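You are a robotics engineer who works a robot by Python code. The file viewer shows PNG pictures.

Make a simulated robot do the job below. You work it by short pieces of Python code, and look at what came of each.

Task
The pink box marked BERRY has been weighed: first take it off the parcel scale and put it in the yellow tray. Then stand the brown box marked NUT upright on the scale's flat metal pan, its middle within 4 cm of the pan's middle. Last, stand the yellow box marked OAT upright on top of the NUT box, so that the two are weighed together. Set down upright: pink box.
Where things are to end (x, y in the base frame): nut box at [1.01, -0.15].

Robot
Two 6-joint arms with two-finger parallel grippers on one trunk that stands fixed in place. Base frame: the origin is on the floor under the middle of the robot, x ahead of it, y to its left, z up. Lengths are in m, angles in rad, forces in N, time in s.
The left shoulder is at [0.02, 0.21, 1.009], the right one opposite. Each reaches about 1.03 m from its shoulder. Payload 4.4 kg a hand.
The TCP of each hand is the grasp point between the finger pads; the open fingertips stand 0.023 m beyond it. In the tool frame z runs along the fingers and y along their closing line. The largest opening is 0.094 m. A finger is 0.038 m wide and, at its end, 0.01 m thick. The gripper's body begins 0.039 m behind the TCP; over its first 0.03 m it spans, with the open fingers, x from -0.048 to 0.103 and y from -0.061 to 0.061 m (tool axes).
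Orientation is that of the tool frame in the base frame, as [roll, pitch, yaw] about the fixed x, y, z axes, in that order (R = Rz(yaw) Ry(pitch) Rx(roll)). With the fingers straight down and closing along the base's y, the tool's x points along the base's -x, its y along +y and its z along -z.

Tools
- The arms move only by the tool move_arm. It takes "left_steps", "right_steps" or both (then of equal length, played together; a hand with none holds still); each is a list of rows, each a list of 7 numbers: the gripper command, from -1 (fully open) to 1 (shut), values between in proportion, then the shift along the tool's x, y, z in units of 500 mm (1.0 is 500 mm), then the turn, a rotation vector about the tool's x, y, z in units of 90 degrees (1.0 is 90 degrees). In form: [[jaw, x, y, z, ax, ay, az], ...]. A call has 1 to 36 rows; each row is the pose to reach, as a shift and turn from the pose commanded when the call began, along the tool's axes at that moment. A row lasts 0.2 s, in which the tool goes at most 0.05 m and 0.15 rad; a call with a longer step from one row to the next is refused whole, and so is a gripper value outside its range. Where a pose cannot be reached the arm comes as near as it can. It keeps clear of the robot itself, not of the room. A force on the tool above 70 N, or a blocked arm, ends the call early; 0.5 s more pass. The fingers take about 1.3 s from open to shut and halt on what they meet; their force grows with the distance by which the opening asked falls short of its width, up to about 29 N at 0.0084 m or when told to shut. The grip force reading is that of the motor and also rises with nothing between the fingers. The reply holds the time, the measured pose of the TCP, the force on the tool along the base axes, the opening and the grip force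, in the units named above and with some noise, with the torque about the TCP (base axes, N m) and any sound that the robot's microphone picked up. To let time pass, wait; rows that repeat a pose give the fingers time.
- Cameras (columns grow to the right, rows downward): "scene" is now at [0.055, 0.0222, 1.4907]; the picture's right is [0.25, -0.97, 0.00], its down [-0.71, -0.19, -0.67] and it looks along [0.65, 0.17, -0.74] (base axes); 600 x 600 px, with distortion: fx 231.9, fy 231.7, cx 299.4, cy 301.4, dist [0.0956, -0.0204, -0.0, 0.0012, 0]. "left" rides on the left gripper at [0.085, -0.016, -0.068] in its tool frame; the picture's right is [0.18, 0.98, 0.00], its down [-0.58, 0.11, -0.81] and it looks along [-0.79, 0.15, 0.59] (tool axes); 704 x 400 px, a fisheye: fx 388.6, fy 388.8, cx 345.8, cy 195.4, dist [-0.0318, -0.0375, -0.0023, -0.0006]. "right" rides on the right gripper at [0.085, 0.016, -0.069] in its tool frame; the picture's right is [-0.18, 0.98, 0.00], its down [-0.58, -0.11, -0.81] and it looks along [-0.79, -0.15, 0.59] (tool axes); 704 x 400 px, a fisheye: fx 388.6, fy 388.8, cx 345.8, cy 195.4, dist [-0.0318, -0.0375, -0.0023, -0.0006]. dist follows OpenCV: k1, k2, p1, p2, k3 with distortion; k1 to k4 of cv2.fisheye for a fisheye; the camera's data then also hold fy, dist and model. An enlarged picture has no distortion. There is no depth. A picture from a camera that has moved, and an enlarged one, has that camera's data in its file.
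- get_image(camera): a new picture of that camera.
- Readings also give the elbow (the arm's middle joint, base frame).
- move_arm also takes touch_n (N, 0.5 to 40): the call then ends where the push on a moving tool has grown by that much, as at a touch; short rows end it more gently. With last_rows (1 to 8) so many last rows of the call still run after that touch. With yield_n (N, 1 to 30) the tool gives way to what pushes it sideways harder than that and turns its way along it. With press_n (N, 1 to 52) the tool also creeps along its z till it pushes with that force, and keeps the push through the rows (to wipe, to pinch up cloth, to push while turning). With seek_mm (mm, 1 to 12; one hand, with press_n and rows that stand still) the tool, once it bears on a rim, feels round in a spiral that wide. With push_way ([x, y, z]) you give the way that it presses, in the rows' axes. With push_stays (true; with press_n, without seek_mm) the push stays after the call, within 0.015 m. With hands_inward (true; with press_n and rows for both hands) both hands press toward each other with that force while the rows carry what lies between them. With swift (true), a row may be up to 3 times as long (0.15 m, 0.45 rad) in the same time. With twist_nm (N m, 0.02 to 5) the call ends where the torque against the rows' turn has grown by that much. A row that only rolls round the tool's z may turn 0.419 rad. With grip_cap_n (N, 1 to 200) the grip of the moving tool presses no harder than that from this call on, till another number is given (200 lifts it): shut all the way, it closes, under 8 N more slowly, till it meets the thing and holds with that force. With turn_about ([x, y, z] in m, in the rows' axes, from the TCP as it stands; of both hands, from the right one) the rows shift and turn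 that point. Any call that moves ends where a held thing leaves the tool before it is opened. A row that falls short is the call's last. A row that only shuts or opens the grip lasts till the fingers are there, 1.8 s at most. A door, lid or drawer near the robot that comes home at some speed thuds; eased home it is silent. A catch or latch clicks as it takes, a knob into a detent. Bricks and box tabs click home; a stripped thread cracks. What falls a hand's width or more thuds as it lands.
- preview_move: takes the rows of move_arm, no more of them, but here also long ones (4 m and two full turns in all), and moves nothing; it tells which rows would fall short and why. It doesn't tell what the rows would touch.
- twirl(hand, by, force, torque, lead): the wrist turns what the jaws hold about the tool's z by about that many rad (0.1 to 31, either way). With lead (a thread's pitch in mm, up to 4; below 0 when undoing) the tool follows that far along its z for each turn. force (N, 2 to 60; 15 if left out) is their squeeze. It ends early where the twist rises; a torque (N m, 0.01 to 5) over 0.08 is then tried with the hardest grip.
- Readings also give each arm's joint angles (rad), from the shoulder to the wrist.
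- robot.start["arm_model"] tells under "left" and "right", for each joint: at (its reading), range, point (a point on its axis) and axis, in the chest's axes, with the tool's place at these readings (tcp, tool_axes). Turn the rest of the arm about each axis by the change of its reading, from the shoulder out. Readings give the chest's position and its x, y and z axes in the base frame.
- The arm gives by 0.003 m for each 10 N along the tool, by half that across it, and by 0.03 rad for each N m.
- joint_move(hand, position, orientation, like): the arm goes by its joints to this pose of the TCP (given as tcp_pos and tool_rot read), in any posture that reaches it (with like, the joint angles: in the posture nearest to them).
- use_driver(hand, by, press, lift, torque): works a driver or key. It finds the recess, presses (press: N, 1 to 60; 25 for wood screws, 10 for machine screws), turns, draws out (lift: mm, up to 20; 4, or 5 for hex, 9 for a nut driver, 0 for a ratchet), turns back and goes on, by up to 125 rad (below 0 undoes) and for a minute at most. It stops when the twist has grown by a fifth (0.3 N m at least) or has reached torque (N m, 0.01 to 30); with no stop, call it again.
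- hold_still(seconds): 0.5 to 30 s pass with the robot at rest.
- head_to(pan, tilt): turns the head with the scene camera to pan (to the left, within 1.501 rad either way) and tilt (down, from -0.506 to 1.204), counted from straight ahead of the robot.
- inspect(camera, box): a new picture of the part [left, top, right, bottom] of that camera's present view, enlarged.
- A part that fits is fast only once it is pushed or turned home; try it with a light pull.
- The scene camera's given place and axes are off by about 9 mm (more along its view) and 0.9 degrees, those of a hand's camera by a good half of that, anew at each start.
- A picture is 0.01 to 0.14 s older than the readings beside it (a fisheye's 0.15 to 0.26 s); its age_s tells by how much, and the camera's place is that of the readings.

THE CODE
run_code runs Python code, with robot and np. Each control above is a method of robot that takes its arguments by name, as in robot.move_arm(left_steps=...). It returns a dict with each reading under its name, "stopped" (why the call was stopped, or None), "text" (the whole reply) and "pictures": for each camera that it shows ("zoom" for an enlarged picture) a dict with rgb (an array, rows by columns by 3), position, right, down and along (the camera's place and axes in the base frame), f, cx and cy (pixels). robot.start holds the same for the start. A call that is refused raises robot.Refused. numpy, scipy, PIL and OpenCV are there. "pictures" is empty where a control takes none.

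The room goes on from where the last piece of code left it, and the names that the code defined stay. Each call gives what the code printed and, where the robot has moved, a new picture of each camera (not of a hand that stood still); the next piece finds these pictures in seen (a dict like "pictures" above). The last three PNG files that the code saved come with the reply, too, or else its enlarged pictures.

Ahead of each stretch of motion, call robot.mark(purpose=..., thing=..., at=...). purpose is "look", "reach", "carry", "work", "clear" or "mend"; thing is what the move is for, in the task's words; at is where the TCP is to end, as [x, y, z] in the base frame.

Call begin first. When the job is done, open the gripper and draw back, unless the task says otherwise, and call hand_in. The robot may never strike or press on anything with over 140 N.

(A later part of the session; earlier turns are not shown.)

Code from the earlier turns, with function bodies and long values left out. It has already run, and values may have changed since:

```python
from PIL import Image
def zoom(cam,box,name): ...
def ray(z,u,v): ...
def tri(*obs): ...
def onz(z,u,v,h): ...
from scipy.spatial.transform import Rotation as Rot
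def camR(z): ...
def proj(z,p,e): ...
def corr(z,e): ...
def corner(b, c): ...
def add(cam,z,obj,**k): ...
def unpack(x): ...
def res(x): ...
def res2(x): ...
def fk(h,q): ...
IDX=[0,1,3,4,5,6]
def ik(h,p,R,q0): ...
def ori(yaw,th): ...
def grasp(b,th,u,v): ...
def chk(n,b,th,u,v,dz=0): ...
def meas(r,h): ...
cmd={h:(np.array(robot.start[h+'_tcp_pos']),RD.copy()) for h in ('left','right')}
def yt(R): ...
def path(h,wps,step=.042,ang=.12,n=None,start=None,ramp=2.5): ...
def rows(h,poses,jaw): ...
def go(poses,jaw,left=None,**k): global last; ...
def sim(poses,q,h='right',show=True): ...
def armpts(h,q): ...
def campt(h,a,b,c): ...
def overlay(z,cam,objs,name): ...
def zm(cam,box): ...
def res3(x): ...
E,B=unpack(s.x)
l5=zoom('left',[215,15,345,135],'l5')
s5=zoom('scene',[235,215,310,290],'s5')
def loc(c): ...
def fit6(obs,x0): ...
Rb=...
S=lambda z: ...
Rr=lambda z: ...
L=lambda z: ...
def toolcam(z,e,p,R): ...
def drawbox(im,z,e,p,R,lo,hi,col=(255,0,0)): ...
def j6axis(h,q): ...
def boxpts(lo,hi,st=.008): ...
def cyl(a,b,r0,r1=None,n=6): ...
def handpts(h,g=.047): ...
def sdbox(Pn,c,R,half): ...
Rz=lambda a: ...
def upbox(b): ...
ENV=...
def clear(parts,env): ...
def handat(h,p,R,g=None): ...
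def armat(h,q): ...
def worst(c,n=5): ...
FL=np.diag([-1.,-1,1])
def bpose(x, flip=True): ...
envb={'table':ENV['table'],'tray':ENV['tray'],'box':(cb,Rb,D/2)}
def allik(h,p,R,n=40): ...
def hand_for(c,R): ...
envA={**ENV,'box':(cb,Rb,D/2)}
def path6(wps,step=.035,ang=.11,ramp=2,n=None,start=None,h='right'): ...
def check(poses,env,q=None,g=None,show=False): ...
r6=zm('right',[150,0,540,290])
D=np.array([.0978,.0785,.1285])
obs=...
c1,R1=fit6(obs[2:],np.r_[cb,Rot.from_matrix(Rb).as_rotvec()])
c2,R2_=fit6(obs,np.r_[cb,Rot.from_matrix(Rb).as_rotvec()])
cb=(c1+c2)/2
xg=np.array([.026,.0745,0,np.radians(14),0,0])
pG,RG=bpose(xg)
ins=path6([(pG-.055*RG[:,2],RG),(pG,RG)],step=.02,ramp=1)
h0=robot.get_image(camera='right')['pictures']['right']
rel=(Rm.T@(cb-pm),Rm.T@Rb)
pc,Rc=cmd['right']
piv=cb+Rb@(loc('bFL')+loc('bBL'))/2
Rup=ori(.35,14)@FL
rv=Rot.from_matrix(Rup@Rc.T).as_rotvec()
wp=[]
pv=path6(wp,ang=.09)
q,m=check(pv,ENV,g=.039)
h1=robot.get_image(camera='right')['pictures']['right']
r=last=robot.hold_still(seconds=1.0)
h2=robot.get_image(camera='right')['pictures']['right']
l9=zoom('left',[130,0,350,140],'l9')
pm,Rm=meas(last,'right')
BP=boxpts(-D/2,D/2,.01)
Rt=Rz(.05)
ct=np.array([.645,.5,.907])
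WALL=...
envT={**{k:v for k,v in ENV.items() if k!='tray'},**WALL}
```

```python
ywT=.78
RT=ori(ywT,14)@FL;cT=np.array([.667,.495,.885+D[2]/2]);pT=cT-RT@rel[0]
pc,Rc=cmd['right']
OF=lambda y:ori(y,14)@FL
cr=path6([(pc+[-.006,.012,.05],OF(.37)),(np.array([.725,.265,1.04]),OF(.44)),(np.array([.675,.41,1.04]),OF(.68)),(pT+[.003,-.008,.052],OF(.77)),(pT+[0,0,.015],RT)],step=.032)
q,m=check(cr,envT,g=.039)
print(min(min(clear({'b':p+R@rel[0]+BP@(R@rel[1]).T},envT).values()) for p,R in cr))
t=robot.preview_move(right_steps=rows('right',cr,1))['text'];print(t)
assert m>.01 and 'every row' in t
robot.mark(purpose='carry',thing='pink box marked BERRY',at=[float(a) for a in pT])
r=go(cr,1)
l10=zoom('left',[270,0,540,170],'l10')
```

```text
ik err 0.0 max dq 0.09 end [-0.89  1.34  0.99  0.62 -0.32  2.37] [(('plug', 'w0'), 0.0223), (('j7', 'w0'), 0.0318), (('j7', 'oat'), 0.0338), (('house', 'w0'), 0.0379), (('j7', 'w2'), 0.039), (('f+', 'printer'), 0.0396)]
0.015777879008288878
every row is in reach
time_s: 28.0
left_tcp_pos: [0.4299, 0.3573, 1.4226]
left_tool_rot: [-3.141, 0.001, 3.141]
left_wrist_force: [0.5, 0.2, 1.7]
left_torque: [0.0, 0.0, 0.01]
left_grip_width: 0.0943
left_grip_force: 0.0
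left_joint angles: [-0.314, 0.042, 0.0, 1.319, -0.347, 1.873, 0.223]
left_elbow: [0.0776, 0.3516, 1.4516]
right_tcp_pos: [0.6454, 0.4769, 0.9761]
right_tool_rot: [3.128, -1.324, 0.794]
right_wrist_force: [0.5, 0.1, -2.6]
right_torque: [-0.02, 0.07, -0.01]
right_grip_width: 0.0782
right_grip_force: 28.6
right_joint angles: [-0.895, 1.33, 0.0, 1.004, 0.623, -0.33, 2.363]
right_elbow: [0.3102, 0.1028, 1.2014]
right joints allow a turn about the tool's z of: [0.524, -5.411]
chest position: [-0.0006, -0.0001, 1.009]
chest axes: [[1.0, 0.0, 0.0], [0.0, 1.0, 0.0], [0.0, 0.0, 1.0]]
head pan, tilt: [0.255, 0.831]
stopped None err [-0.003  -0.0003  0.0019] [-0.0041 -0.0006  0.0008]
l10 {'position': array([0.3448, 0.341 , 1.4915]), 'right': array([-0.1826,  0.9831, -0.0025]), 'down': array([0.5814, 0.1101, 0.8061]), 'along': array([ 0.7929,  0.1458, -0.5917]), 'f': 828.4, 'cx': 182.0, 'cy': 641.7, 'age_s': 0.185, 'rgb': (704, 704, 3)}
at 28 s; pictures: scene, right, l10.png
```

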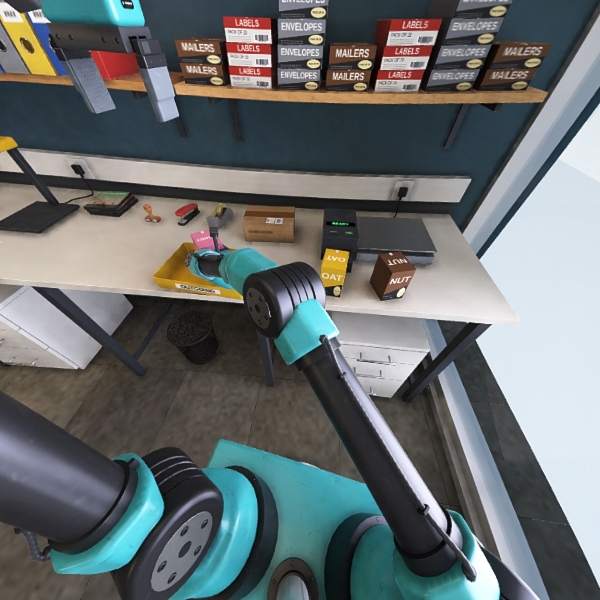

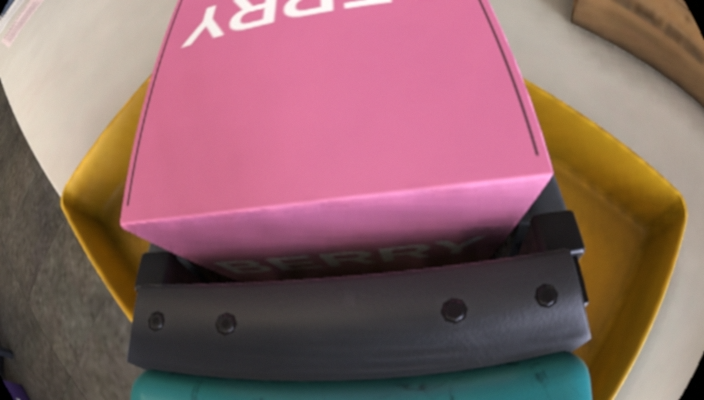

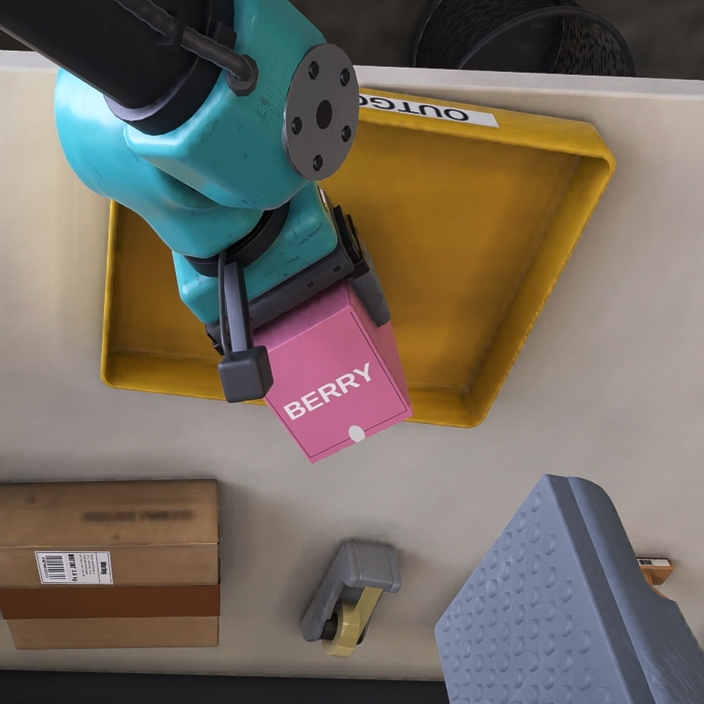

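```python
def lower(d,st=.003,tn=2.5):
    pc,Rc=cmd['right'];n=int(round(d/st))
    return go([(pc-[0,0,st*(i+1)],Rc) for i in range(n)],1,touch_n=tn)
r=lower(.024)
pm,Rm=meas(r,'right');print('box bottom',(pm+Rm@rel[0])[2]-D[2]/2)
```

```text
time_s: 29.8
left_tcp_pos: [0.4299, 0.3573, 1.4226]
left_tool_rot: [-3.141, 0.001, 3.141]
left_wrist_force: [-0.5, 0.5, -0.3]
left_torque: [-0.01, -0.01, -0.02]
left_grip_width: 0.0943
left_grip_force: 0.0
left_joint angles: [-0.314, 0.042, 0.0, 1.319, -0.347, 1.873, 0.223]
left_elbow: [0.0776, 0.3516, 1.4516]
right_tcp_pos: [0.6456, 0.4778, 0.961]
right_tool_rot: [3.141, -1.328, 0.782]
right_wrist_force: [-0.6, 0.0, -2.2]
right_torque: [-0.03, 0.01, -0.01]
right_grip_width: 0.0782
right_grip_force: 28.4
right_joint angles: [-0.892, 1.349, 0.0, 1.012, 0.56, -0.354, 2.429]
right_elbow: [0.3128, 0.1124, 1.1912]
right joints allow a turn about the tool's z of: [0.524, -5.411]
chest position: [-0.0006, -0.0001, 1.009]
chest axes: [[1.0, 0.0, 0.0], [0.0, 1.0, 0.0], [0.0, 0.0, 1.0]]
head pan, tilt: [0.255, 0.831]
stopped in row 7 (right hand): the force on the tool changed by as much as was asked; the commanded pose now lies on the row's line, as far along as the tool got
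stopped stopped in row 7 (right hand): the force on the tool changed by as much as was asked; the commanded pose now lies on the row's line, as far along as the tool got err [-0.0028  0.0006  0.0108] [ 0.001  -0.0012  0.0014]
box bottom 0.8868487962544517
at 30 s; pictures: scene, right
```

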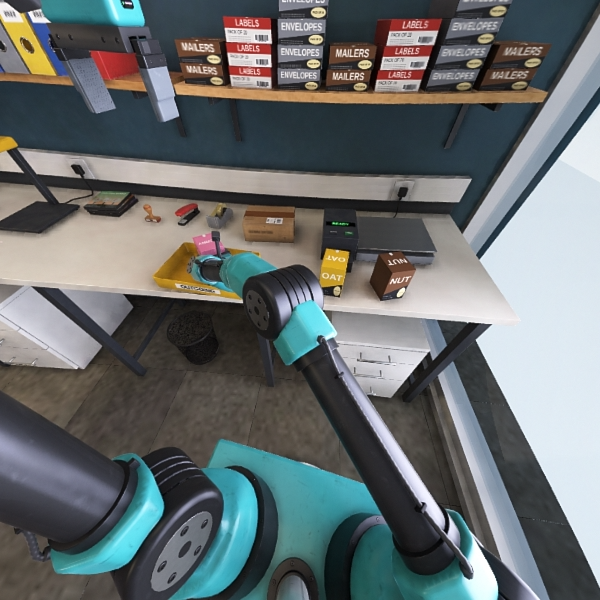

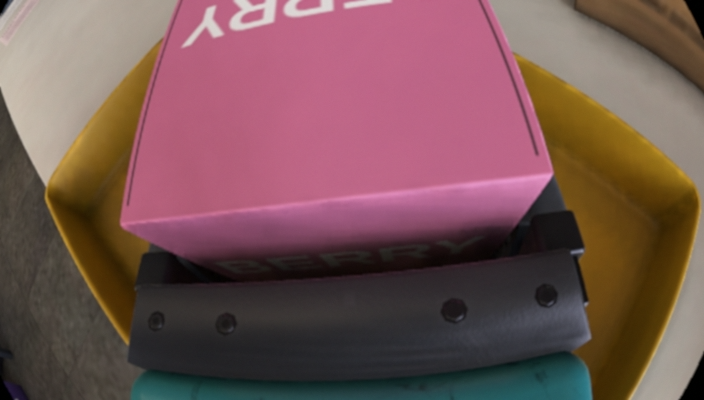

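```python
def gpose(b,th,u,s):
    d=np.array([np.cos(b[3]),np.sin(b[3]),0])
    return np.array([b[0],b[1],b[2]+s])+d*(u-D[0]/2),ori(b[3],th)@FL
def rep(n,b,th,u,s,q,dz=0,skip=()):
    p,R=gpose(b,th,u,s);p=p+[0,0,dz];q,e=ik('right',p,R,q)
    env={k:v for k,v in ENV.items() if k not in skip}
    print(n,th,np.round(q[IDX],2),round(e,4),worst(clear({**armat('right',q),**handat('right',p,R)},env),3));return q
for th,s_ in((8,.085),(14,.085),(20,.09)):
    q=rep('nut',B['nut'],th,.026,s_,[-.15,.6,0,1.97,-.17,-.5,2.8])
    for yw in(.148,.0):
      for dz in(0,.03):
        rep(' nutpan %.2f %.2f'%(yw,dz),[1.01,-.15,.949,yw],th,.026,s_,[-.15,1.1,0,.8,1,-.3,1.8],dz,('nut',))
    q=rep('oat',B['oat'],th,.026,s_,[-.4,.8,0,1.97,.5,-1,2.6],0,('nut',))
    for dz in(0,.025):
        rep(' oatpan %.2f'%dz,[1.01,-.15,1.0775,.148],th,.026,s_,[-.15,1.1,0,.8,1,-.3,1.8],dz,('nut','oat'))
```

```text
nut 8 [-0.07  0.73  2.08 -0.36 -0.98  2.93] 0.0 [(('f+', 'nut'), 0.0075), (('f-', 'nut'), 0.0075), (('rail', 'nut'), 0.0094)]
 nutpan 0.15 0.00 8 [-0.14  1.14  0.83  0.23 -0.23  2.57] 0.0 [(('plug', 'scale'), 0.0444), (('j7', 'scale'), 0.0627), (('f+', 'scale'), 0.0635)]
 nutpan 0.15 0.03 8 [-0.15  1.11  0.78  0.4  -0.15  2.4 ] 0.0 [(('plug', 'scale'), 0.0744), (('j7', 'scale'), 0.0927), (('f+', 'scale'), 0.0935)]
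 nutpan 0.00 0.00 8 [-0.15  1.16  0.72  0.85 -0.26  1.98] 0.0 [(('plug', 'scale'), 0.0444), (('j7', 'scale'), 0.0627), (('f+', 'scale'), 0.0635)]
 nutpan 0.00 0.03 8 [-0.15  1.13  0.68  1.09 -0.22  1.74] 0.0 [(('plug', 'scale'), 0.0744), (('j7', 'scale'), 0.0926), (('f+', 'scale'), 0.0935)]
oat 8 [-0.56  0.94  1.85  0.67 -1.15  2.57] 0.0 [(('f-', 'oat'), 0.0076), (('f+', 'oat'), 0.0076), (('rail', 'oat'), 0.0092)]
 oatpan 0.00 8 [-0.17  1.03  0.73  0.47 -0.05  2.34] 0.0235 [(('plug', 'scale'), 0.1729), (('f-', 'printer'), 0.1784), (('house', 'printer'), 0.1869)]
 oatpan 0.03 8 [-0.18  1.08  0.63 -0.2   0.06  3.  ] 0.0266 [(('j6', 'printer'), 0.1959), (('plug', 'scale'), 0.1979), (('f-', 'printer'), 0.1988)]
nut 14 [-0.09  0.71  2.06 -0.32 -0.83  2.93] 0.0 [(('rail', 'nut'), 0.0064), (('f+', 'nut'), 0.0075), (('f-', 'nut'), 0.0075)]
 nutpan 0.15 0.00 14 [-0.12  1.12  0.74  0.87 -0.06  1.93] 0.0116 [(('plug', 'scale'), 0.0505), (('f+', 'scale'), 0.0615), (('f-', 'scale'), 0.0615)]
 nutpan 0.15 0.03 14 [-0.13  1.09  0.76  0.76 -0.06  2.05] 0.0194 [(('plug', 'scale'), 0.0805), (('f+', 'scale'), 0.0915), (('f-', 'scale'), 0.0915)]
 nutpan 0.00 0.00 14 [-0.09  1.15  0.64  1.65 -0.17  1.17] 0.0 [(('plug', 'scale'), 0.0505), (('f+', 'scale'), 0.0615), (('f-', 'scale'), 0.0615)]
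 nutpan 0.00 0.03 14 [-0.09  1.13  0.62  1.88 -0.17  0.93] 0.0 [(('plug', 'scale'), 0.0805), (('f+', 'scale'), 0.0915), (('f-', 'scale'), 0.0915)]
oat 14 [-0.56  0.91  1.83  0.75 -1.03  2.5 ] 0.0 [(('rail', 'oat'), 0.0062), (('f-', 'oat'), 0.0076), (('f+', 'oat'), 0.0076)]
 oatpan 0.00 14 [-0.05  1.05  0.65  2.86 -0.14 -0.09] 0.0147 [(('f-', 'printer'), 0.1768), (('plug', 'scale'), 0.179), (('f+', 'scale'), 0.19)]
 oatpan 0.03 14 [-0.06  1.05  0.6   2.86 -0.19 -0.08] 0.0163 [(('f-', 'printer'), 0.1971), (('plug', 'scale'), 0.204), (('plug', 'printer'), 0.2117)]
nut 20 [-0.11  0.67  2.04 -0.28 -0.67  2.92] 0.0 [(('rail', 'nut'), 0.003), (('f+', 'nut'), 0.0075), (('f-', 'nut'), 0.0075)]
 nutpan 0.15 0.00 20 [-0.    1.13  0.75  2.86 -0.06 -0.1 ] 0.01 [(('plug', 'scale'), 0.062), (('f+', 'scale'), 0.0647), (('f-', 'scale'), 0.0647)]
 nutpan 0.15 0.03 20 [-0.01  1.11  0.72  2.86 -0.11 -0.1 ] 0.0107 [(('plug', 'scale'), 0.092), (('f+', 'scale'), 0.0947), (('f-', 'scale'), 0.0947)]
 nutpan 0.00 0.00 20 [-0.05  1.15  0.62  2.23 -0.22  0.58] 0.0 [(('plug', 'scale'), 0.062), (('f+', 'scale'), 0.0647), (('f-', 'scale'), 0.0647)]
 nutpan 0.00 0.03 20 [-0.06  1.13  0.6   2.35 -0.25  0.47] 0.0 [(('plug', 'scale'), 0.092), (('f+', 'scale'), 0.0947), (('f-', 'scale'), 0.0947)]
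oat 20 [-0.56  0.87  1.79  0.86 -0.9   2.4 ] 0.0 [(('rail', 'oat'), 0.0028), (('f-', 'oat'), 0.0076), (('f+', 'oat'), 0.0076)]
 oatpan 0.00 20 [-0.06  1.07  0.55  2.86 -0.32 -0.09] 0.0158 [(('f-', 'printer'), 0.1794), (('plug', 'scale'), 0.1905), (('f+', 'scale'), 0.1932)]
 oatpan 0.03 20 [-0.07  1.07  0.49  2.86 -0.38 -0.09] 0.0181 [(('f-', 'printer'), 0.1998), (('plug', 'scale'), 0.2155), (('f+', 'scale'), 0.2182)]
at 30 s; pictures: none, as the robot has not moved
```

```python
for th,s_ in((-3,.085),(0,.085),(4,.085)):
    q=rep('nut',B['nut'],th,.03,s_,[-.15,.6,0,1.97,-.17,-.5,2.8])
    for dz in(0,.03): rep(' nutpan %.2f'%dz,[1.01,-.15,.949,.148],th,.03,s_,[-.15,1.1,0,.8,.3,-.3,2.5],dz,('nut',))
    q=rep('oat',B['oat'],th,.03,s_,[-.4,.8,0,1.97,.5,-1,2.6],0,('nut','oat'))
    for dz in(0,.025): rep(' oatpan %.2f'%dz,[1.01,-.15,1.0775,.148],th,.03,s_,[-.15,1.1,0,.8,.3,-.3,2.5],dz,('nut','oat'))
pm,Rm=meas(last,'right');cber=pm+Rm@rel[0]
envT['ber']=(cber,Rz(ywT),D/2)
thN=3;pN,RN=gpose(B['nut'],thN,.03,.083);pNp=pN-.08*RN[:,2]
back=-np.array([np.cos(ywT),np.sin(ywT),0])
O=lambda y,t:ori(y,t)@FL
out=path6([(pm+back*.03+[0,0,.025],RT),(pm+back*.085+[0,0,.065],RT),(np.array([.56,.28,1.06]),O(.68,13)),(np.array([.565,.02,1.06]),O(.55,9)),(pNp+[-.03,.015,.035],O(.46,5)),(pNp,RN)],step=.042)
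q,m=check(out,envT,show=True)
print(robot.preview_move(right_steps=rows('right',out+[(pN,RN),(pN+[0,0,.05],RN)],-1))['text'])
```

```text
nut -3 [-0.05  0.8   2.08 -0.42 -1.22  2.93] 0.0 [(('f-', 'nut'), 0.0075), (('f+', 'nut'), 0.0075), (('rail', 'nut'), 0.0076)]
 nutpan 0.00 -3 [-0.13  1.18  0.89 -0.05 -0.5   2.84] 0.0 [(('plug', 'scale'), 0.0318), (('j7', 'scale'), 0.0405), (('j6', 'printer'), 0.0489)]
 nutpan 0.03 -3 [-0.14  1.14  0.88 -0.03 -0.45  2.82] 0.0 [(('plug', 'scale'), 0.0618), (('j6', 'printer'), 0.065), (('j7', 'scale'), 0.0699)]
oat -3 [-0.55  1.    1.86  0.54 -1.37  2.65] 0.0 [(('plug', 'table'), 0.031), (('j7', 'table'), 0.0461), (('house', 'table'), 0.0538)]
 oatpan 0.00 -3 [-0.19  1.07  0.75  0.11 -0.26  2.68] 0.0 [(('plug', 'scale'), 0.1603), (('fore', 'printer'), 0.1626), (('j6', 'printer'), 0.1638)]
 oatpan 0.03 -3 [-0.2   1.07  0.69  0.21 -0.19  2.59] 0.0 [(('plug', 'scale'), 0.1853), (('j7', 'scale'), 0.1899), (('fore', 'printer'), 0.1905)]
nut 0 [-0.06  0.78  2.08 -0.4  -1.16  2.94] 0.0 [(('f-', 'nut'), 0.0075), (('f+', 'nut'), 0.0075), (('rail', 'nut'), 0.0088)]
 nutpan 0.00 0 [-0.14  1.17  0.88 -0.01 -0.43  2.8 ] 0.0 [(('plug', 'scale'), 0.037), (('j7', 'scale'), 0.047), (('j6', 'printer'), 0.0539)]
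 nutpan 0.03 0 [-0.15  1.14  0.86  0.03 -0.38  2.77] 0.0 [(('plug', 'scale'), 0.067), (('j6', 'printer'), 0.076), (('j7', 'scale'), 0.0763)]
oat 0 [-0.56  0.99  1.85  0.57 -1.31  2.63] 0.0 [(('plug', 'table'), 0.0351), (('j7', 'table'), 0.0514), (('house', 'table'), 0.0581)]
 oatpan 0.00 0 [-0.19  1.07  0.69  0.31 -0.15  2.49] 0.0 [(('plug', 'scale'), 0.1655), (('j7', 'scale'), 0.1732), (('f-', 'printer'), 0.1784)]
 oatpan 0.03 0 [-0.18  1.06  0.6   0.66 -0.06  2.14] 0.0033 [(('plug', 'scale'), 0.1905), (('j7', 'scale'), 0.1978), (('f-', 'printer'), 0.1991)]
nut 4 [-0.07  0.76  2.07 -0.38 -1.06  2.94] 0.0 [(('rail', 'nut'), 0.0072), (('f-', 'nut'), 0.0075), (('f+', 'nut'), 0.0075)]
 nutpan 0.00 4 [-0.14  1.16  0.86  0.08 -0.33  2.72] 0.0 [(('plug', 'scale'), 0.0406), (('j7', 'scale'), 0.0548), (('house', 'scale'), 0.0643)]
 nutpan 0.03 4 [-0.15  1.13  0.83  0.14 -0.27  2.66] 0.0 [(('plug', 'scale'), 0.0706), (('j7', 'scale'), 0.0847), (('house', 'scale'), 0.0943)]
oat 4 [-0.56  0.96  1.85  0.62 -1.23  2.6 ] 0.0 [(('plug', 'table'), 0.0387), (('j7', 'table'), 0.0585), (('house', 'table'), 0.0624)]
 oatpan 0.00 4 [-0.17  1.06  0.66  0.65 -0.06  2.15] 0.0104 [(('plug', 'scale'), 0.1691), (('f-', 'printer'), 0.1785), (('j7', 'scale'), 0.1826)]
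 oatpan 0.03 4 [-0.18  1.04  0.67  0.49 -0.05  2.31] 0.0178 [(('plug', 'scale'), 0.1941), (('f-', 'printer'), 0.1992), (('house', 'printer'), 0.2034)]
[0.6401 0.4724 0.9677] [-0.9   1.33  1.05  0.56 -0.37  2.44] [(('f+', 'ber'), 0.0073), (('f-', 'ber'), 0.0081)]
[0.6233 0.4558 0.987 ] [-0.91  1.25  1.17  0.53 -0.41  2.48] [(('f+', 'ber'), 0.0073), (('f-', 'ber'), 0.0082)]
[0.5986 0.4352 1.012 ] [-0.93  1.16  1.31  0.51 -0.46  2.51] [(('f+', 'ber'), 0.0159), (('f-', 'ber'), 0.0188)]
[0.5805 0.4055 1.0319] [-0.93  1.07  1.45  0.48 -0.51  2.55] [(('f-', 'ber'), 0.0528), (('f+', 'ber'), 0.0546)]
[0.5703 0.3684 1.0454] [-0.93  0.99  1.58  0.47 -0.56  2.58] [(('plug', 'w2'), 0.0798), (('plug', 'w0'), 0.0798)]
[0.5635 0.3294 1.0549] [-0.91  0.92  1.69  0.46 -0.62  2.6 ] [(('f-', 'w0'), 0.0986), (('plug', 'w0'), 0.0996)]
[0.5601 0.2892 1.0598] [-0.89  0.86  1.79  0.44 -0.67  2.62] [(('f-', 'w0'), 0.1036), (('f-', 'w2'), 0.1036)]
[0.5601 0.2484 1.06  ] [-0.85  0.81  1.89  0.4  -0.73  2.66] [(('f-', 'w2'), 0.1083), (('f-', 'w0'), 0.1085)]
[0.5604 0.2077 1.06  ] [-0.81  0.76  1.98  0.35 -0.78  2.69] [(('f+', 'oat'), 0.0912), (('rail', 'oat'), 0.1119)]
[0.561 0.167 1.06 ] [-0.76  0.72  2.06  0.3  -0.83  2.72] [(('f+', 'oat'), 0.0623), (('rail', 'oat'), 0.0985)]
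[0.5618 0.1262 1.06  ] [-0.71  0.67  2.14  0.24 -0.87  2.75] [(('f+', 'oat'), 0.0442), (('rail', 'oat'), 0.0974)]
[0.5628 0.0855 1.06  ] [-0.65  0.63  2.21  0.18 -0.91  2.77] [(('f+', 'oat'), 0.044), (('rail', 'oat'), 0.0975)]
[0.5641 0.0448 1.06  ] [-0.59  0.59  2.27  0.12 -0.95  2.79] [(('f+', 'oat'), 0.0438), (('f-', 'oat'), 0.0933)]
[0.5658 0.0041 1.0595] [-0.51  0.55  2.32  0.05 -0.98  2.81] [(('f+', 'oat'), 0.0582), (('f-', 'oat'), 0.0903)]
[ 0.5697 -0.0362  1.0551] [-0.43  0.52  2.36 -0.03 -1.    2.83] [(('f+', 'nut'), 0.0794), (('f-', 'oat'), 0.0845)]
[ 0.5757 -0.0757  1.0471] [-0.34  0.51  2.39 -0.11 -1.03  2.85] [(('f+', 'nut'), 0.0505), (('f-', 'oat'), 0.0828)]
[ 0.584  -0.1139  1.0358] [-0.24  0.51  2.4  -0.2  -1.07  2.87] [(('f+', 'nut'), 0.0437), (('f-', 'oat'), 0.0935)]
[ 0.5954 -0.1498  1.0204] [-0.14  0.53  2.39 -0.3  -1.1   2.89] [(('f+', 'nut'), 0.0481), (('f-', 'nut'), 0.08)]
[ 0.6131 -0.1781  0.9979] [-0.05  0.58  2.36 -0.38 -1.15  2.9 ] [(('f+', 'nut'), 0.0434), (('f-', 'nut'), 0.0526)]
[ 0.6321 -0.1871  0.9759] [-0.01  0.65  2.31 -0.42 -1.19  2.9 ] [(('f+', 'nut'), 0.0308), (('f-', 'nut'), 0.0331)]
[ 0.6387 -0.1891  0.9683] [-0.    0.67  2.29 -0.43 -1.2   2.9 ] [(('f-', 'nut'), 0.0269), (('f+', 'nut'), 0.0269)]
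ik err 0.0 max dq 0.14 end [-0.    0.67  2.29 -0.43 -1.2   2.9 ] [(('f+', 'ber'), 0.0073), (('f-', 'ber'), 0.0081), (('plug', 'w0'), 0.0127), (('rail', 'ber'), 0.0171), (('j7', 'w0'), 0.0245), (('f-', 'nut'), 0.0269)]
every row is in reach
at 30 s; pictures: scene
```

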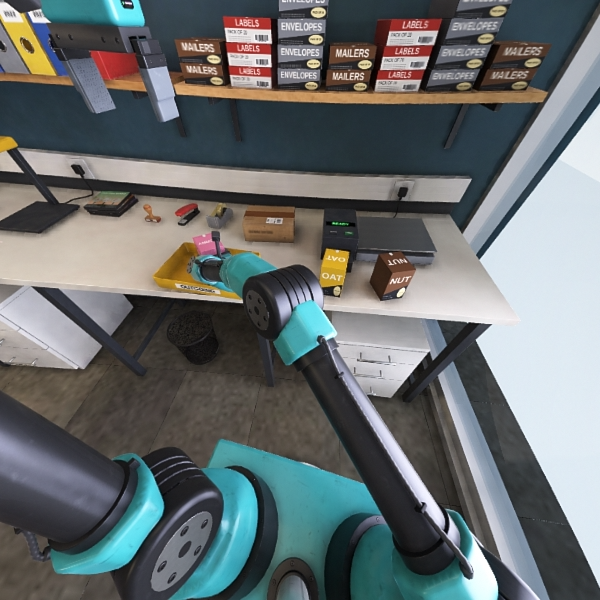

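```python
cmd['right']=(pm+[.001,0,0],RT)
e1=pm+back*.09+[0,0,.075]
robot.mark(purpose='clear',thing='pink box marked BERRY',at=[float(a) for a in e1])
r=last=robot.move_arm(right_steps=[[-1,0,0,0,0,0,0]]);print(r['right_grip_width'],r['right_wrist_force'],r.get('heard'))
assert r['right_grip_width']>.092
o1=path6([(pm+back*.025+[0,0,.032],RT),(e1,RT)],step=.035,ramp=1.5)
q,m=check(o1,envT);assert m>.006
r=go(o1,-1);assert not r['stopped']
o2=path6([(np.array([.56,.28,1.06]),O(.68,13)),(np.array([.565,.02,1.06]),O(.55,9)),(pNp+[-.03,.015,.035],O(.46,5)),(pNp,RN)],step=.042)
q,m=check(o2,envT);assert m>.02
robot.mark(purpose='reach',thing='brown box marked NUT',at=[float(a) for a in pN])
r=go(o2,-1)
r7=zm('right',[130,0,560,290]);im=r7['rgb'].copy();cN,RbN,_=upbox(B['nut']);drawbox(im,r7,E['r'],cN,RbN,-D/2,D/2,(0,255,0));Image.fromarray(np.hstack([r7['rgb'],im])).save('r7.png')
for c in['tFL','tFR','bFL','bFR']: print(c,proj(r7,cN+RbN@loc(c),E['r']))
s7=zoom('scene',[140,180,380,330],'s7')
```

```text
0.094 [0.7, 0.7, -0.4] None
ik err 0.0 max dq 0.12 end [-0.94  1.08  1.41  0.51 -0.48  2.52] [(('f+', 'ber'), 0.0073), (('f-', 'ber'), 0.0077), (('rail', 'ber'), 0.0147), (('plug', 'w0'), 0.0156), (('j7', 'w0'), 0.0272), (('house', 'w0'), 0.0318)]
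time_s: 31.8
left_tcp_pos: [0.4299, 0.3573, 1.4226]
left_tool_rot: [-3.141, 0.001, 3.141]
left_wrist_force: [-0.7, 0.0, 0.6]
left_torque: [-0.03, 0.01, 0.02]
left_grip_width: 0.0943
left_grip_force: 0.0
left_joint angles: [-0.314, 0.042, 0.0, 1.319, -0.346, 1.873, 0.223]
left_elbow: [0.0776, 0.3516, 1.4516]
right_tcp_pos: [0.578, 0.4134, 1.0381]
right_tool_rot: [3.14, -1.328, 0.783]
right_wrist_force: [-0.2, -0.7, -0.8]
right_torque: [0.01, 0.02, -0.01]
right_grip_width: 0.094
right_grip_force: 0.1
right_joint angles: [-0.942, 1.073, 0.0, 1.426, 0.504, -0.49, 2.531]
right_elbow: [0.2728, 0.054, 1.3052]
right joints allow a turn about the tool's z of: [0.524, -5.411]
chest position: [-0.0006, -0.0001, 1.009]
chest axes: [[1.0, 0.0, 0.0], [0.0, 1.0, 0.0], [0.0, 0.0, 1.0]]
head pan, tilt: [0.255, 0.831]
stopped None err [-0.0036 -0.0011  0.0021] [ 0.0008 -0.0014  0.0015]
ik err 0.0 max dq 0.12 end [-0.    0.67  2.29 -0.43 -1.2   2.9 ] [(('f-', 'nut'), 0.0269), (('f+', 'nut'), 0.0269), (('f+', 'oat'), 0.0438), (('f-', 'ber'), 0.0553), (('f+', 'ber'), 0.0575), (('plug', 'table'), 0.0577)]
time_s: 35.9
left_tcp_pos: [0.43, 0.3572, 1.4227]
left_tool_rot: [-3.141, 0.001, 3.141]
left_wrist_force: [-0.2, -0.1, 0.0]
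left_torque: [0.01, 0.0, 0.01]
left_grip_width: 0.0943
left_grip_force: 0.1
left_joint angles: [-0.314, 0.042, 0.0, 1.319, -0.347, 1.873, 0.223]
left_elbow: [0.0776, 0.3516, 1.4516]
right_tcp_pos: [0.6394, -0.1897, 0.9689]
right_tool_rot: [-3.124, -1.518, 0.433]
right_wrist_force: [0.6, -0.4, 0.2]
right_torque: [0.04, 0.0, 0.06]
right_grip_width: 0.094
right_grip_force: 0.1
right_joint angles: [0.0, 0.67, 0.0, 2.288, -0.431, -1.204, 2.901]
right_elbow: [0.3403, -0.3279, 1.3288]
right joints allow a turn about the tool's z of: [0.0, -5.76]
chest position: [-0.0006, -0.0002, 1.009]
chest axes: [[1.0, -0.0001, 0.0], [0.0001, 1.0, 0.0], [0.0, 0.0, 1.0]]
head pan, tilt: [0.255, 0.831]
stopped None err [ 0.0007 -0.0006  0.0006] [ 0.0006  0.0008 -0.0003]
tFL [161.4523 183.1713]
tFR [502.0878 113.8637]
bFL [304.3498 458.4331]
bFR [480.579  438.3676]
s7 {'position': array([0.055 , 0.0221, 1.4907]), 'right': array([ 0.2519, -0.9677, -0.0001]), 'down': array([-0.7144, -0.1859, -0.6746]), 'along': array([ 0.6528,  0.17  , -0.7382]), 'f': 596.6, 'cx': 395.4, 'cy': 415.6, 'age_s': 0.042, 'rgb': (600, 600, 3)}
at 36 s; pictures: scene, right, r7.png, s7.png
```

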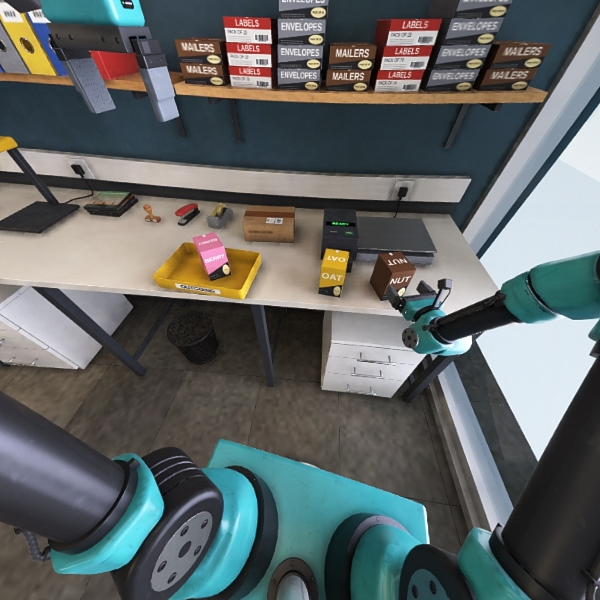

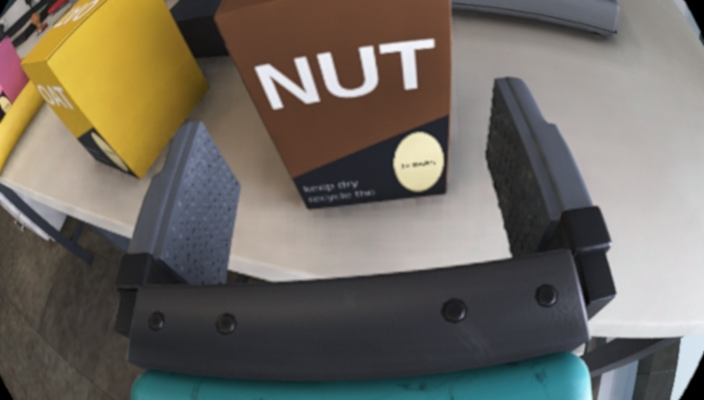

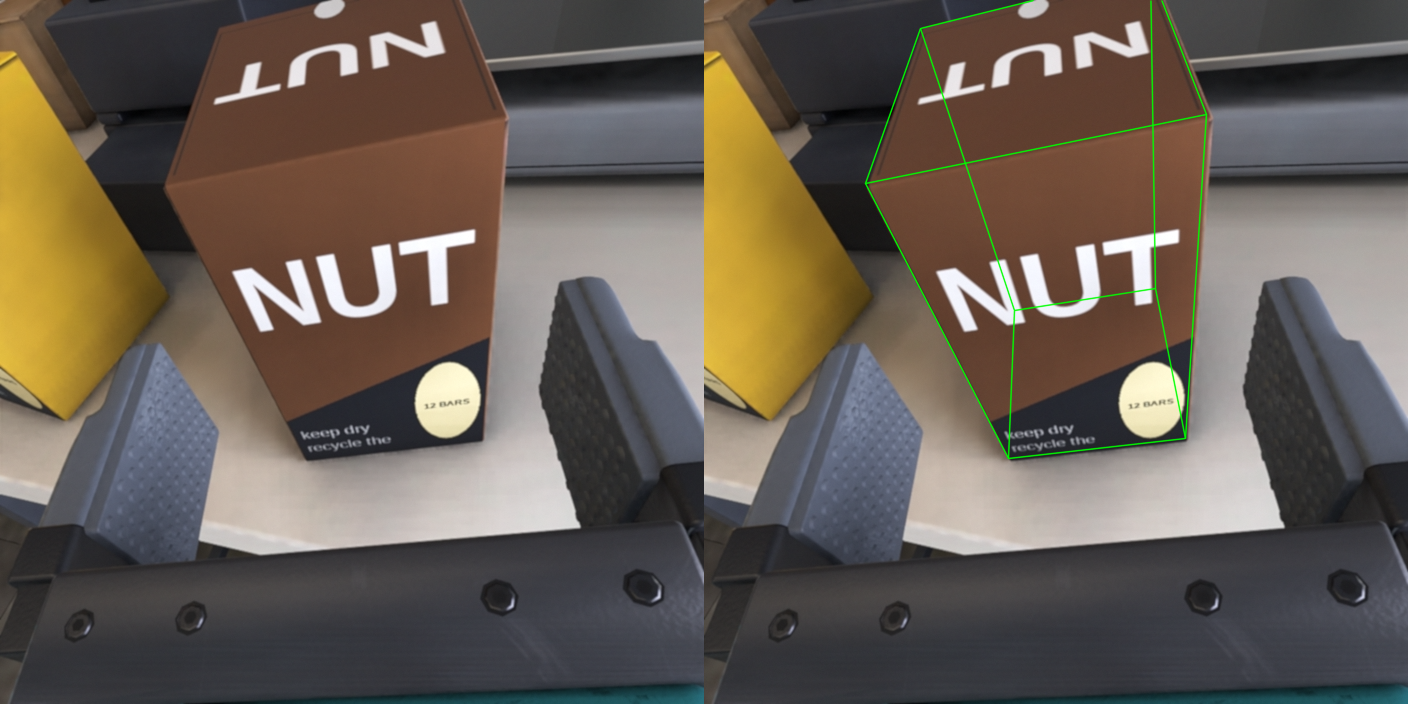

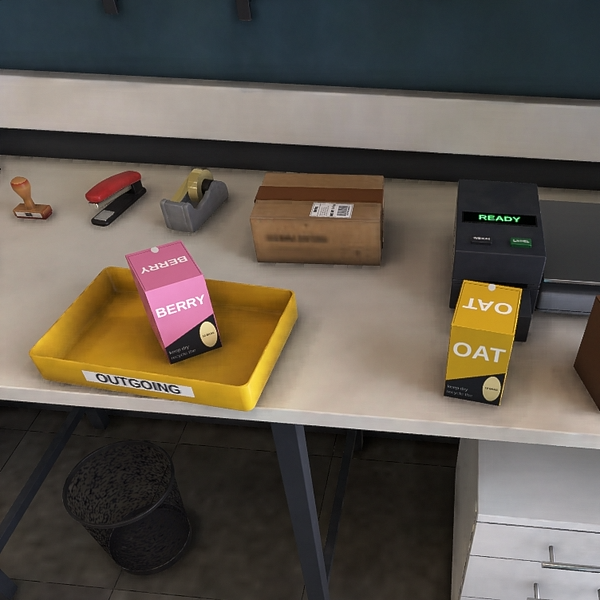

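```python
bN=B['nut'].copy();bN[:2]+=Rz(bN[3])[:2,:2]@[0,-.001]
pN,RN=gpose(bN,thN,.03,.083)
r=go(path6([(pN,RN)],step=.025),-1);assert not r['stopped'] and np.linalg.norm(r['right_wrist_force'])<3
r=last=robot.move_arm(right_steps=[[1,0,0,0,0,0,0]])
print(r['right_grip_width'],r['right_grip_force'],r['right_wrist_force'],r['right_torque'])
pm,Rm=meas(r,'right');cN,RbN,_=upbox(bN);relN=(Rm.T@(cN-pm),Rm.T@RbN);print(relN)
n0=robot.get_image(camera='right')['pictures']['right']
```

```text
time_s: 37.4
left_tcp_pos: [0.4299, 0.3573, 1.4226]
left_tool_rot: [-3.141, 0.001, 3.141]
left_wrist_force: [0.7, 0.9, 0.0]
left_torque: [0.03, 0.0, 0.01]
left_grip_width: 0.0943
left_grip_force: 0.0
left_joint angles: [-0.314, 0.042, 0.0, 1.319, -0.347, 1.873, 0.223]
left_elbow: [0.0776, 0.3516, 1.4516]
right_tcp_pos: [0.7112, -0.1566, 0.9647]
right_tool_rot: [-3.131, -1.52, 0.438]
right_wrist_force: [-0.3, 0.2, 0.5]
right_torque: [-0.04, 0.02, -0.01]
right_grip_width: 0.094
right_grip_force: 0.1
right_joint angles: [-0.059, 0.766, 0.0, 2.073, -0.387, -1.089, 2.936]
right_elbow: [0.373, -0.297, 1.3032]
right joints allow a turn about the tool's z of: [0.0, -5.934]
chest position: [-0.0006, -0.0001, 1.009]
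chest axes: [[1.0, 0.0, 0.0], [0.0, 1.0, 0.0], [0.0, 0.0, 1.0]]
head pan, tilt: [0.255, 0.831]
stopped None err [ 0.0002 -0.0014  0.0006] [ 0.0012 -0.0012 -0.0023]
0.0782 28.5 [1.0, 0.0, 0.2] [0.05, -0.1, 0.03]
(array([-0.0182, -0.0009,  0.0205]), array([[ 0.0538, -0.0001,  0.9986],
       [ 0.0007, -1.    , -0.0001],
       [ 0.9986,  0.0007, -0.0538]]))
at 39 s; pictures: scene, right
```

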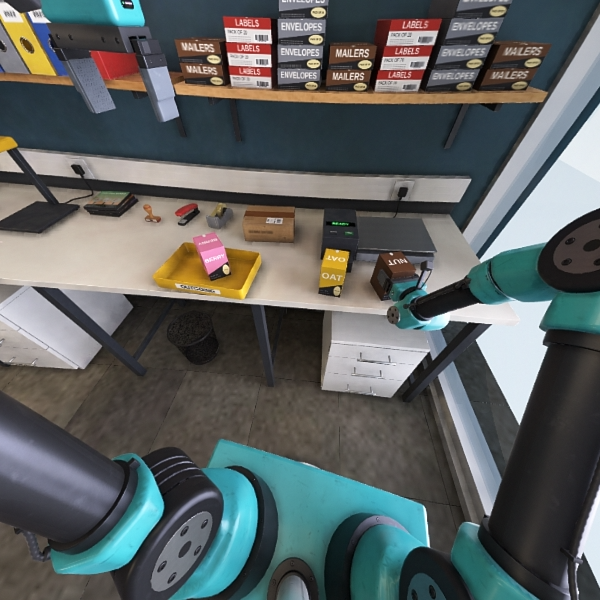

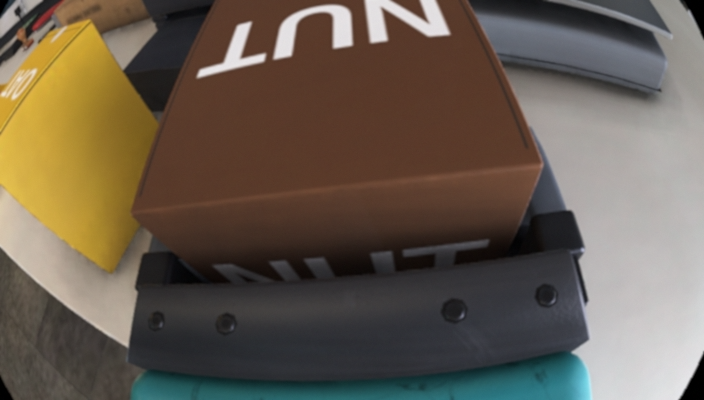

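```python
envN={k:v for k,v in envT.items() if k!='nut'}
ywP=.148
RP=O(ywP,thN);cP=np.array([1.01,-.15,.9485+D[2]/2]);pPn=cP-RP@relN[0]
pc,Rc=cmd['right']
cr=path6([(pc+[.006,0,.05],O(.42,thN)),(np.array([.775,-.156,1.063]),O(.33,thN)),(np.array([.93,-.154,1.064]),O(.17,thN)),(pPn+[0,0,.014],RP)],step=.032)
q,m=check(cr,envN,g=.039)
print([round(min(clear({'b':p+R@relN[0]+BP@(R@relN[1]).T},envN).values()),3) for p,R in cr])
t=robot.preview_move(right_steps=rows('right',cr,1))['text'];print(t)
assert m>.02 and 'every row' in t
robot.mark(purpose='carry',thing='brown box marked NUT',at=[float(a) for a in pPn])
r=go(cr,1)
pm,Rm=meas(r,'right');print('box',pm+Rm@relN[0],Rot.from_matrix(Rm@relN[1]).as_euler('xyz',degrees=True))
l11=zoom('left',[10,40,190,220],'l11')
```

```text
ik err 0.0 max dq 0.17 end [-0.14  1.14  0.86  0.07 -0.33  2.73] [(('plug', 'table'), 0.0437), (('plug', 'scale'), 0.0517), (('j7', 'table'), 0.0599), (('j7', 'scale'), 0.0649), (('house', 'table'), 0.0673), (('rail', 'table'), 0.0691)]
[np.float64(0.005), np.float64(0.029), np.float64(0.059), np.float64(0.068), np.float64(0.049), np.float64(0.032), np.float64(0.031), np.float64(0.031), np.float64(0.031), np.float64(0.031), np.float64(0.025), np.float64(0.016), np.float64(0.013)]
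every row is in reach
time_s: 41.7
left_tcp_pos: [0.43, 0.3573, 1.4226]
left_tool_rot: [-3.141, 0.001, 3.141]
left_wrist_force: [0.6, -0.9, 0.5]
left_torque: [0.01, 0.01, -0.01]
left_grip_width: 0.0943
left_grip_force: 0.0
left_joint angles: [-0.314, 0.042, 0.0, 1.319, -0.347, 1.873, 0.223]
left_elbow: [0.0776, 0.3516, 1.4516]
right_tcp_pos: [0.9898, -0.1551, 1.0467]
right_tool_rot: [-3.111, -1.52, 0.125]
right_wrist_force: [1.0, 0.3, -2.5]
right_torque: [-0.02, 0.05, -0.01]
right_grip_width: 0.0782
right_grip_force: 28.7
right_joint angles: [-0.141, 1.138, 0.0, 0.873, 0.044, -0.34, 2.756]
right_elbow: [0.458, -0.2057, 1.1773]
right joints allow a turn about the tool's z of: [0.175, -5.76]
chest position: [-0.0005, -0.0001, 1.009]
chest axes: [[1.0, 0.0, -0.0001], [0.0, 1.0, 0.0], [0.0001, 0.0, 1.0]]
head pan, tilt: [0.255, 0.831]
stopped None err [-0.001  -0.0013  0.0007] [ 0.0018 -0.0013  0.0076]
box [ 1.009  -0.1511  1.0275] [ 0.0811 -0.1732  8.8704]
l11 {'position': array([0.345 , 0.341 , 1.4915]), 'right': array([-0.1826,  0.9832, -0.0024]), 'down': array([0.5814, 0.1099, 0.8061]), 'along': array([ 0.7929,  0.1458, -0.5917]), 'f': 637.4, 'cx': 976.4, 'cy': 547.4, 'age_s': 0.169, 'rgb': (704, 704, 3)}
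at 42 s; pictures: scene, right, l11.png
```

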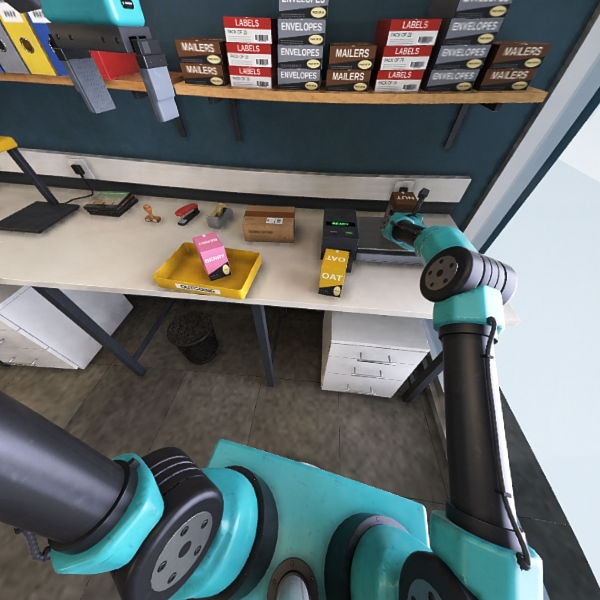

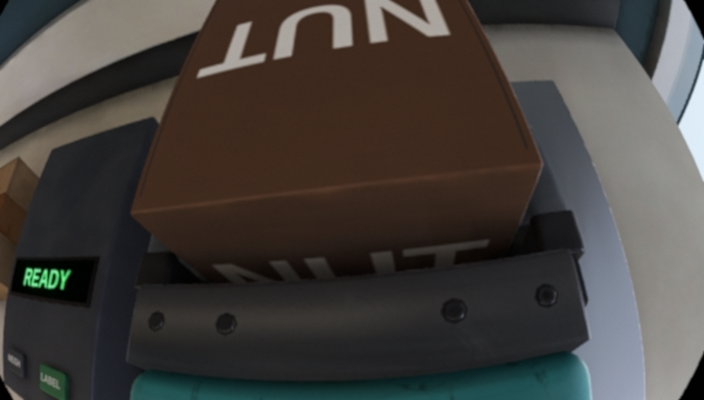

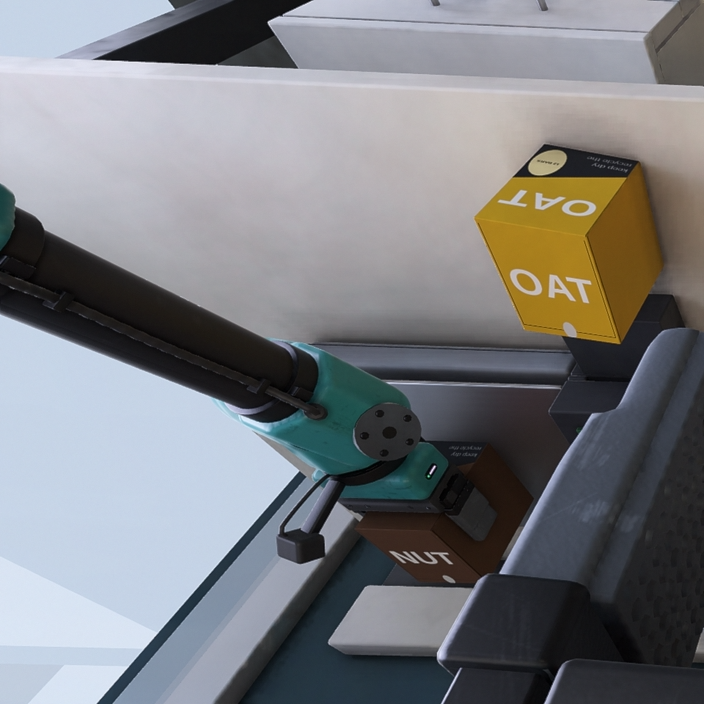

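```python
r=lower(.024,tn=3.5)
pm,Rm=meas(r,'right');cNut=pm+Rm@relN[0];print('box',cNut,'bottom',cNut[2]-D[2]/2)
envO={**envN,'nut':(cNut,Rz(ywP),D/2)}
thO=-3;pO,RO=gpose(B['oat'],thO,.03,.083);pOp=pO-.08*np.array([1,0,0])
bk=-np.array([np.cos(ywP),np.sin(ywP),0])
e1=pm+bk*.10+[0,0,.012]
o1=path6([(e1,RP)],step=.035,ramp=1.5)
o2=path6([(np.array([.70,-.165,1.045]),O(.13,2)),(np.array([.605,-.115,1.035]),O(.08,0)),(np.array([.575,-.02,1.005]),O(.03,-2)),(pOp+[-.013,-.008,.014],RO),(pOp,RO)],step=.04,start=o1[-1])
q,m=check(o1+o2,envO,show=True)
print(robot.preview_move(right_steps=rows('right',o1+o2+[(pO,RO)],-1))['text'])
```

```text
time_s: 43.6
left_tcp_pos: [0.4299, 0.3573, 1.4226]
left_tool_rot: [-3.141, 0.001, 3.141]
left_wrist_force: [0.1, 0.2, -0.3]
left_torque: [0.01, 0.03, -0.01]
left_grip_width: 0.0943
left_grip_force: 0.0
left_joint angles: [-0.314, 0.042, 0.0, 1.319, -0.347, 1.873, 0.223]
left_elbow: [0.0776, 0.3516, 1.4516]
right_tcp_pos: [0.9891, -0.154, 1.0316]
right_tool_rot: [-3.133, -1.518, 0.145]
right_wrist_force: [0.3, -0.1, -0.9]
right_torque: [-0.01, 0.07, 0.03]
right_grip_width: 0.0782
right_grip_force: 29.0
right_joint angles: [-0.136, 1.154, 0.0, 0.881, 0.024, -0.363, 2.772]
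right_elbow: [0.4625, -0.2033, 1.1727]
right joints allow a turn about the tool's z of: [0.175, -5.76]
chest position: [-0.0006, -0.0001, 1.009]
chest axes: [[1.0, 0.0, 0.0], [0.0, 1.0, 0.0], [0.0, 0.0, 1.0]]
head pan, tilt: [0.255, 0.831]
stopped in row 7 (right hand): the force on the tool changed by as much as was asked; the commanded pose now lies on the row's line, as far along as the tool got
stopped stopped in row 7 (right hand): the force on the tool changed by as much as was asked; the commanded pose now lies on the row's line, as far along as the tool got err [-0.0017 -0.0002  0.0096] [0.0004 0.0005 0.0056]
box [ 1.0082 -0.1501  1.0123] bottom 0.9480735362043645
[ 0.9801 -0.1553  1.0327] [-0.14  1.12  0.95  0.03 -0.4   2.77] [(('f-', 'nut'), 0.0066), (('f+', 'nut'), 0.0087)]
[ 0.9531 -0.1594  1.036 ] [-0.14  1.05  1.11  0.03 -0.48  2.77] [(('f-', 'nut'), 0.0067), (('f+', 'nut'), 0.0087)]
[ 0.9262 -0.1634  1.0392] [-0.14  0.98  1.25  0.03 -0.56  2.77] [(('f-', 'nut'), 0.0124), (('f+', 'nut'), 0.0135)]
[ 0.8992 -0.1674  1.0425] [-0.14  0.92  1.37  0.04 -0.62  2.77] [(('f-', 'nut'), 0.0382), (('f+', 'nut'), 0.0386)]
[ 0.8902 -0.1687  1.0436] [-0.14  0.9   1.41  0.04 -0.64  2.77] [(('f-', 'nut'), 0.0472), (('f+', 'nut'), 0.0475)]
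[ 0.8807 -0.1687  1.0438] [-0.15  0.89  1.45  0.04 -0.66  2.77] [(('f+', 'nut'), 0.0566), (('f-', 'nut'), 0.0567)]
[ 0.8522 -0.1686  1.0443] [-0.15  0.84  1.56  0.05 -0.73  2.76] [(('f-', 'scale'), 0.0768), (('f+', 'scale'), 0.0768)]
[ 0.8142 -0.1682  1.0447] [-0.16  0.78  1.7   0.06 -0.81  2.76] [(('f-', 'scale'), 0.0917), (('f+', 'scale'), 0.0918)]
[ 0.7761 -0.1675  1.0449] [-0.18  0.73  1.82  0.07 -0.89  2.75] [(('f-', 'printer'), 0.097), (('j6', 'oat'), 0.1014)]
[ 0.7381 -0.1665  1.045 ] [-0.19  0.68  1.94  0.09 -0.97  2.75] [(('f-', 'printer'), 0.1038), (('plug', 'table'), 0.1161)]
[ 0.7002 -0.165   1.045 ] [-0.21  0.64  2.06  0.11 -1.05  2.74] [(('f-', 'oat'), 0.1149), (('plug', 'table'), 0.1158)]
[ 0.6634 -0.1561  1.0435] [-0.24  0.61  2.16  0.16 -1.14  2.74] [(('f-', 'oat'), 0.1056), (('plug', 'table'), 0.1154)]
[ 0.6301 -0.1382  1.04  ] [-0.3   0.61  2.24  0.22 -1.24  2.73] [(('f-', 'oat'), 0.0888), (('rail', 'oat'), 0.119)]
[ 0.6032 -0.1123  1.0344] [-0.37  0.64  2.29  0.31 -1.34  2.73] [(('f-', 'oat'), 0.067), (('rail', 'oat'), 0.1137)]
[ 0.5871 -0.0792  1.0251] [-0.45  0.69  2.29  0.4  -1.42  2.73] [(('f-', 'oat'), 0.0482), (('rail', 'oat'), 0.1078)]
[ 0.5774 -0.0443  1.0137] [-0.53  0.76  2.26  0.48 -1.47  2.74] [(('f-', 'oat'), 0.0461), (('f+', 'oat'), 0.1077)]
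[ 0.5752 -0.0087  1.001 ] [-0.59  0.83  2.21  0.55 -1.51  2.74] [(('f-', 'oat'), 0.0469), (('f+', 'oat'), 0.0781)]
[0.5785 0.0267 0.9875] [-0.64  0.9   2.13  0.61 -1.53  2.73] [(('f-', 'oat'), 0.0425), (('f+', 'oat'), 0.0511)]
[0.5883 0.0457 0.9704] [-0.64  0.96  2.07  0.62 -1.53  2.73] [(('f-', 'oat'), 0.0328), (('f+', 'oat'), 0.0338)]
[0.595  0.0484 0.9641] [-0.64  0.97  2.05  0.61 -1.52  2.72] [(('f+', 'oat'), 0.0267), (('f-', 'oat'), 0.027)]
ik err 0.0 max dq 0.16 end [-0.64  0.97  2.05  0.61 -1.52  2.72] [(('f-', 'nut'), 0.0066), (('f+', 'nut'), 0.0087), (('rail', 'nut'), 0.0173), (('f+', 'oat'), 0.0267), (('f-', 'oat'), 0.027), (('plug', 'nut'), 0.0306)]
every row is in reach
at 44 s; pictures: scene, right
```

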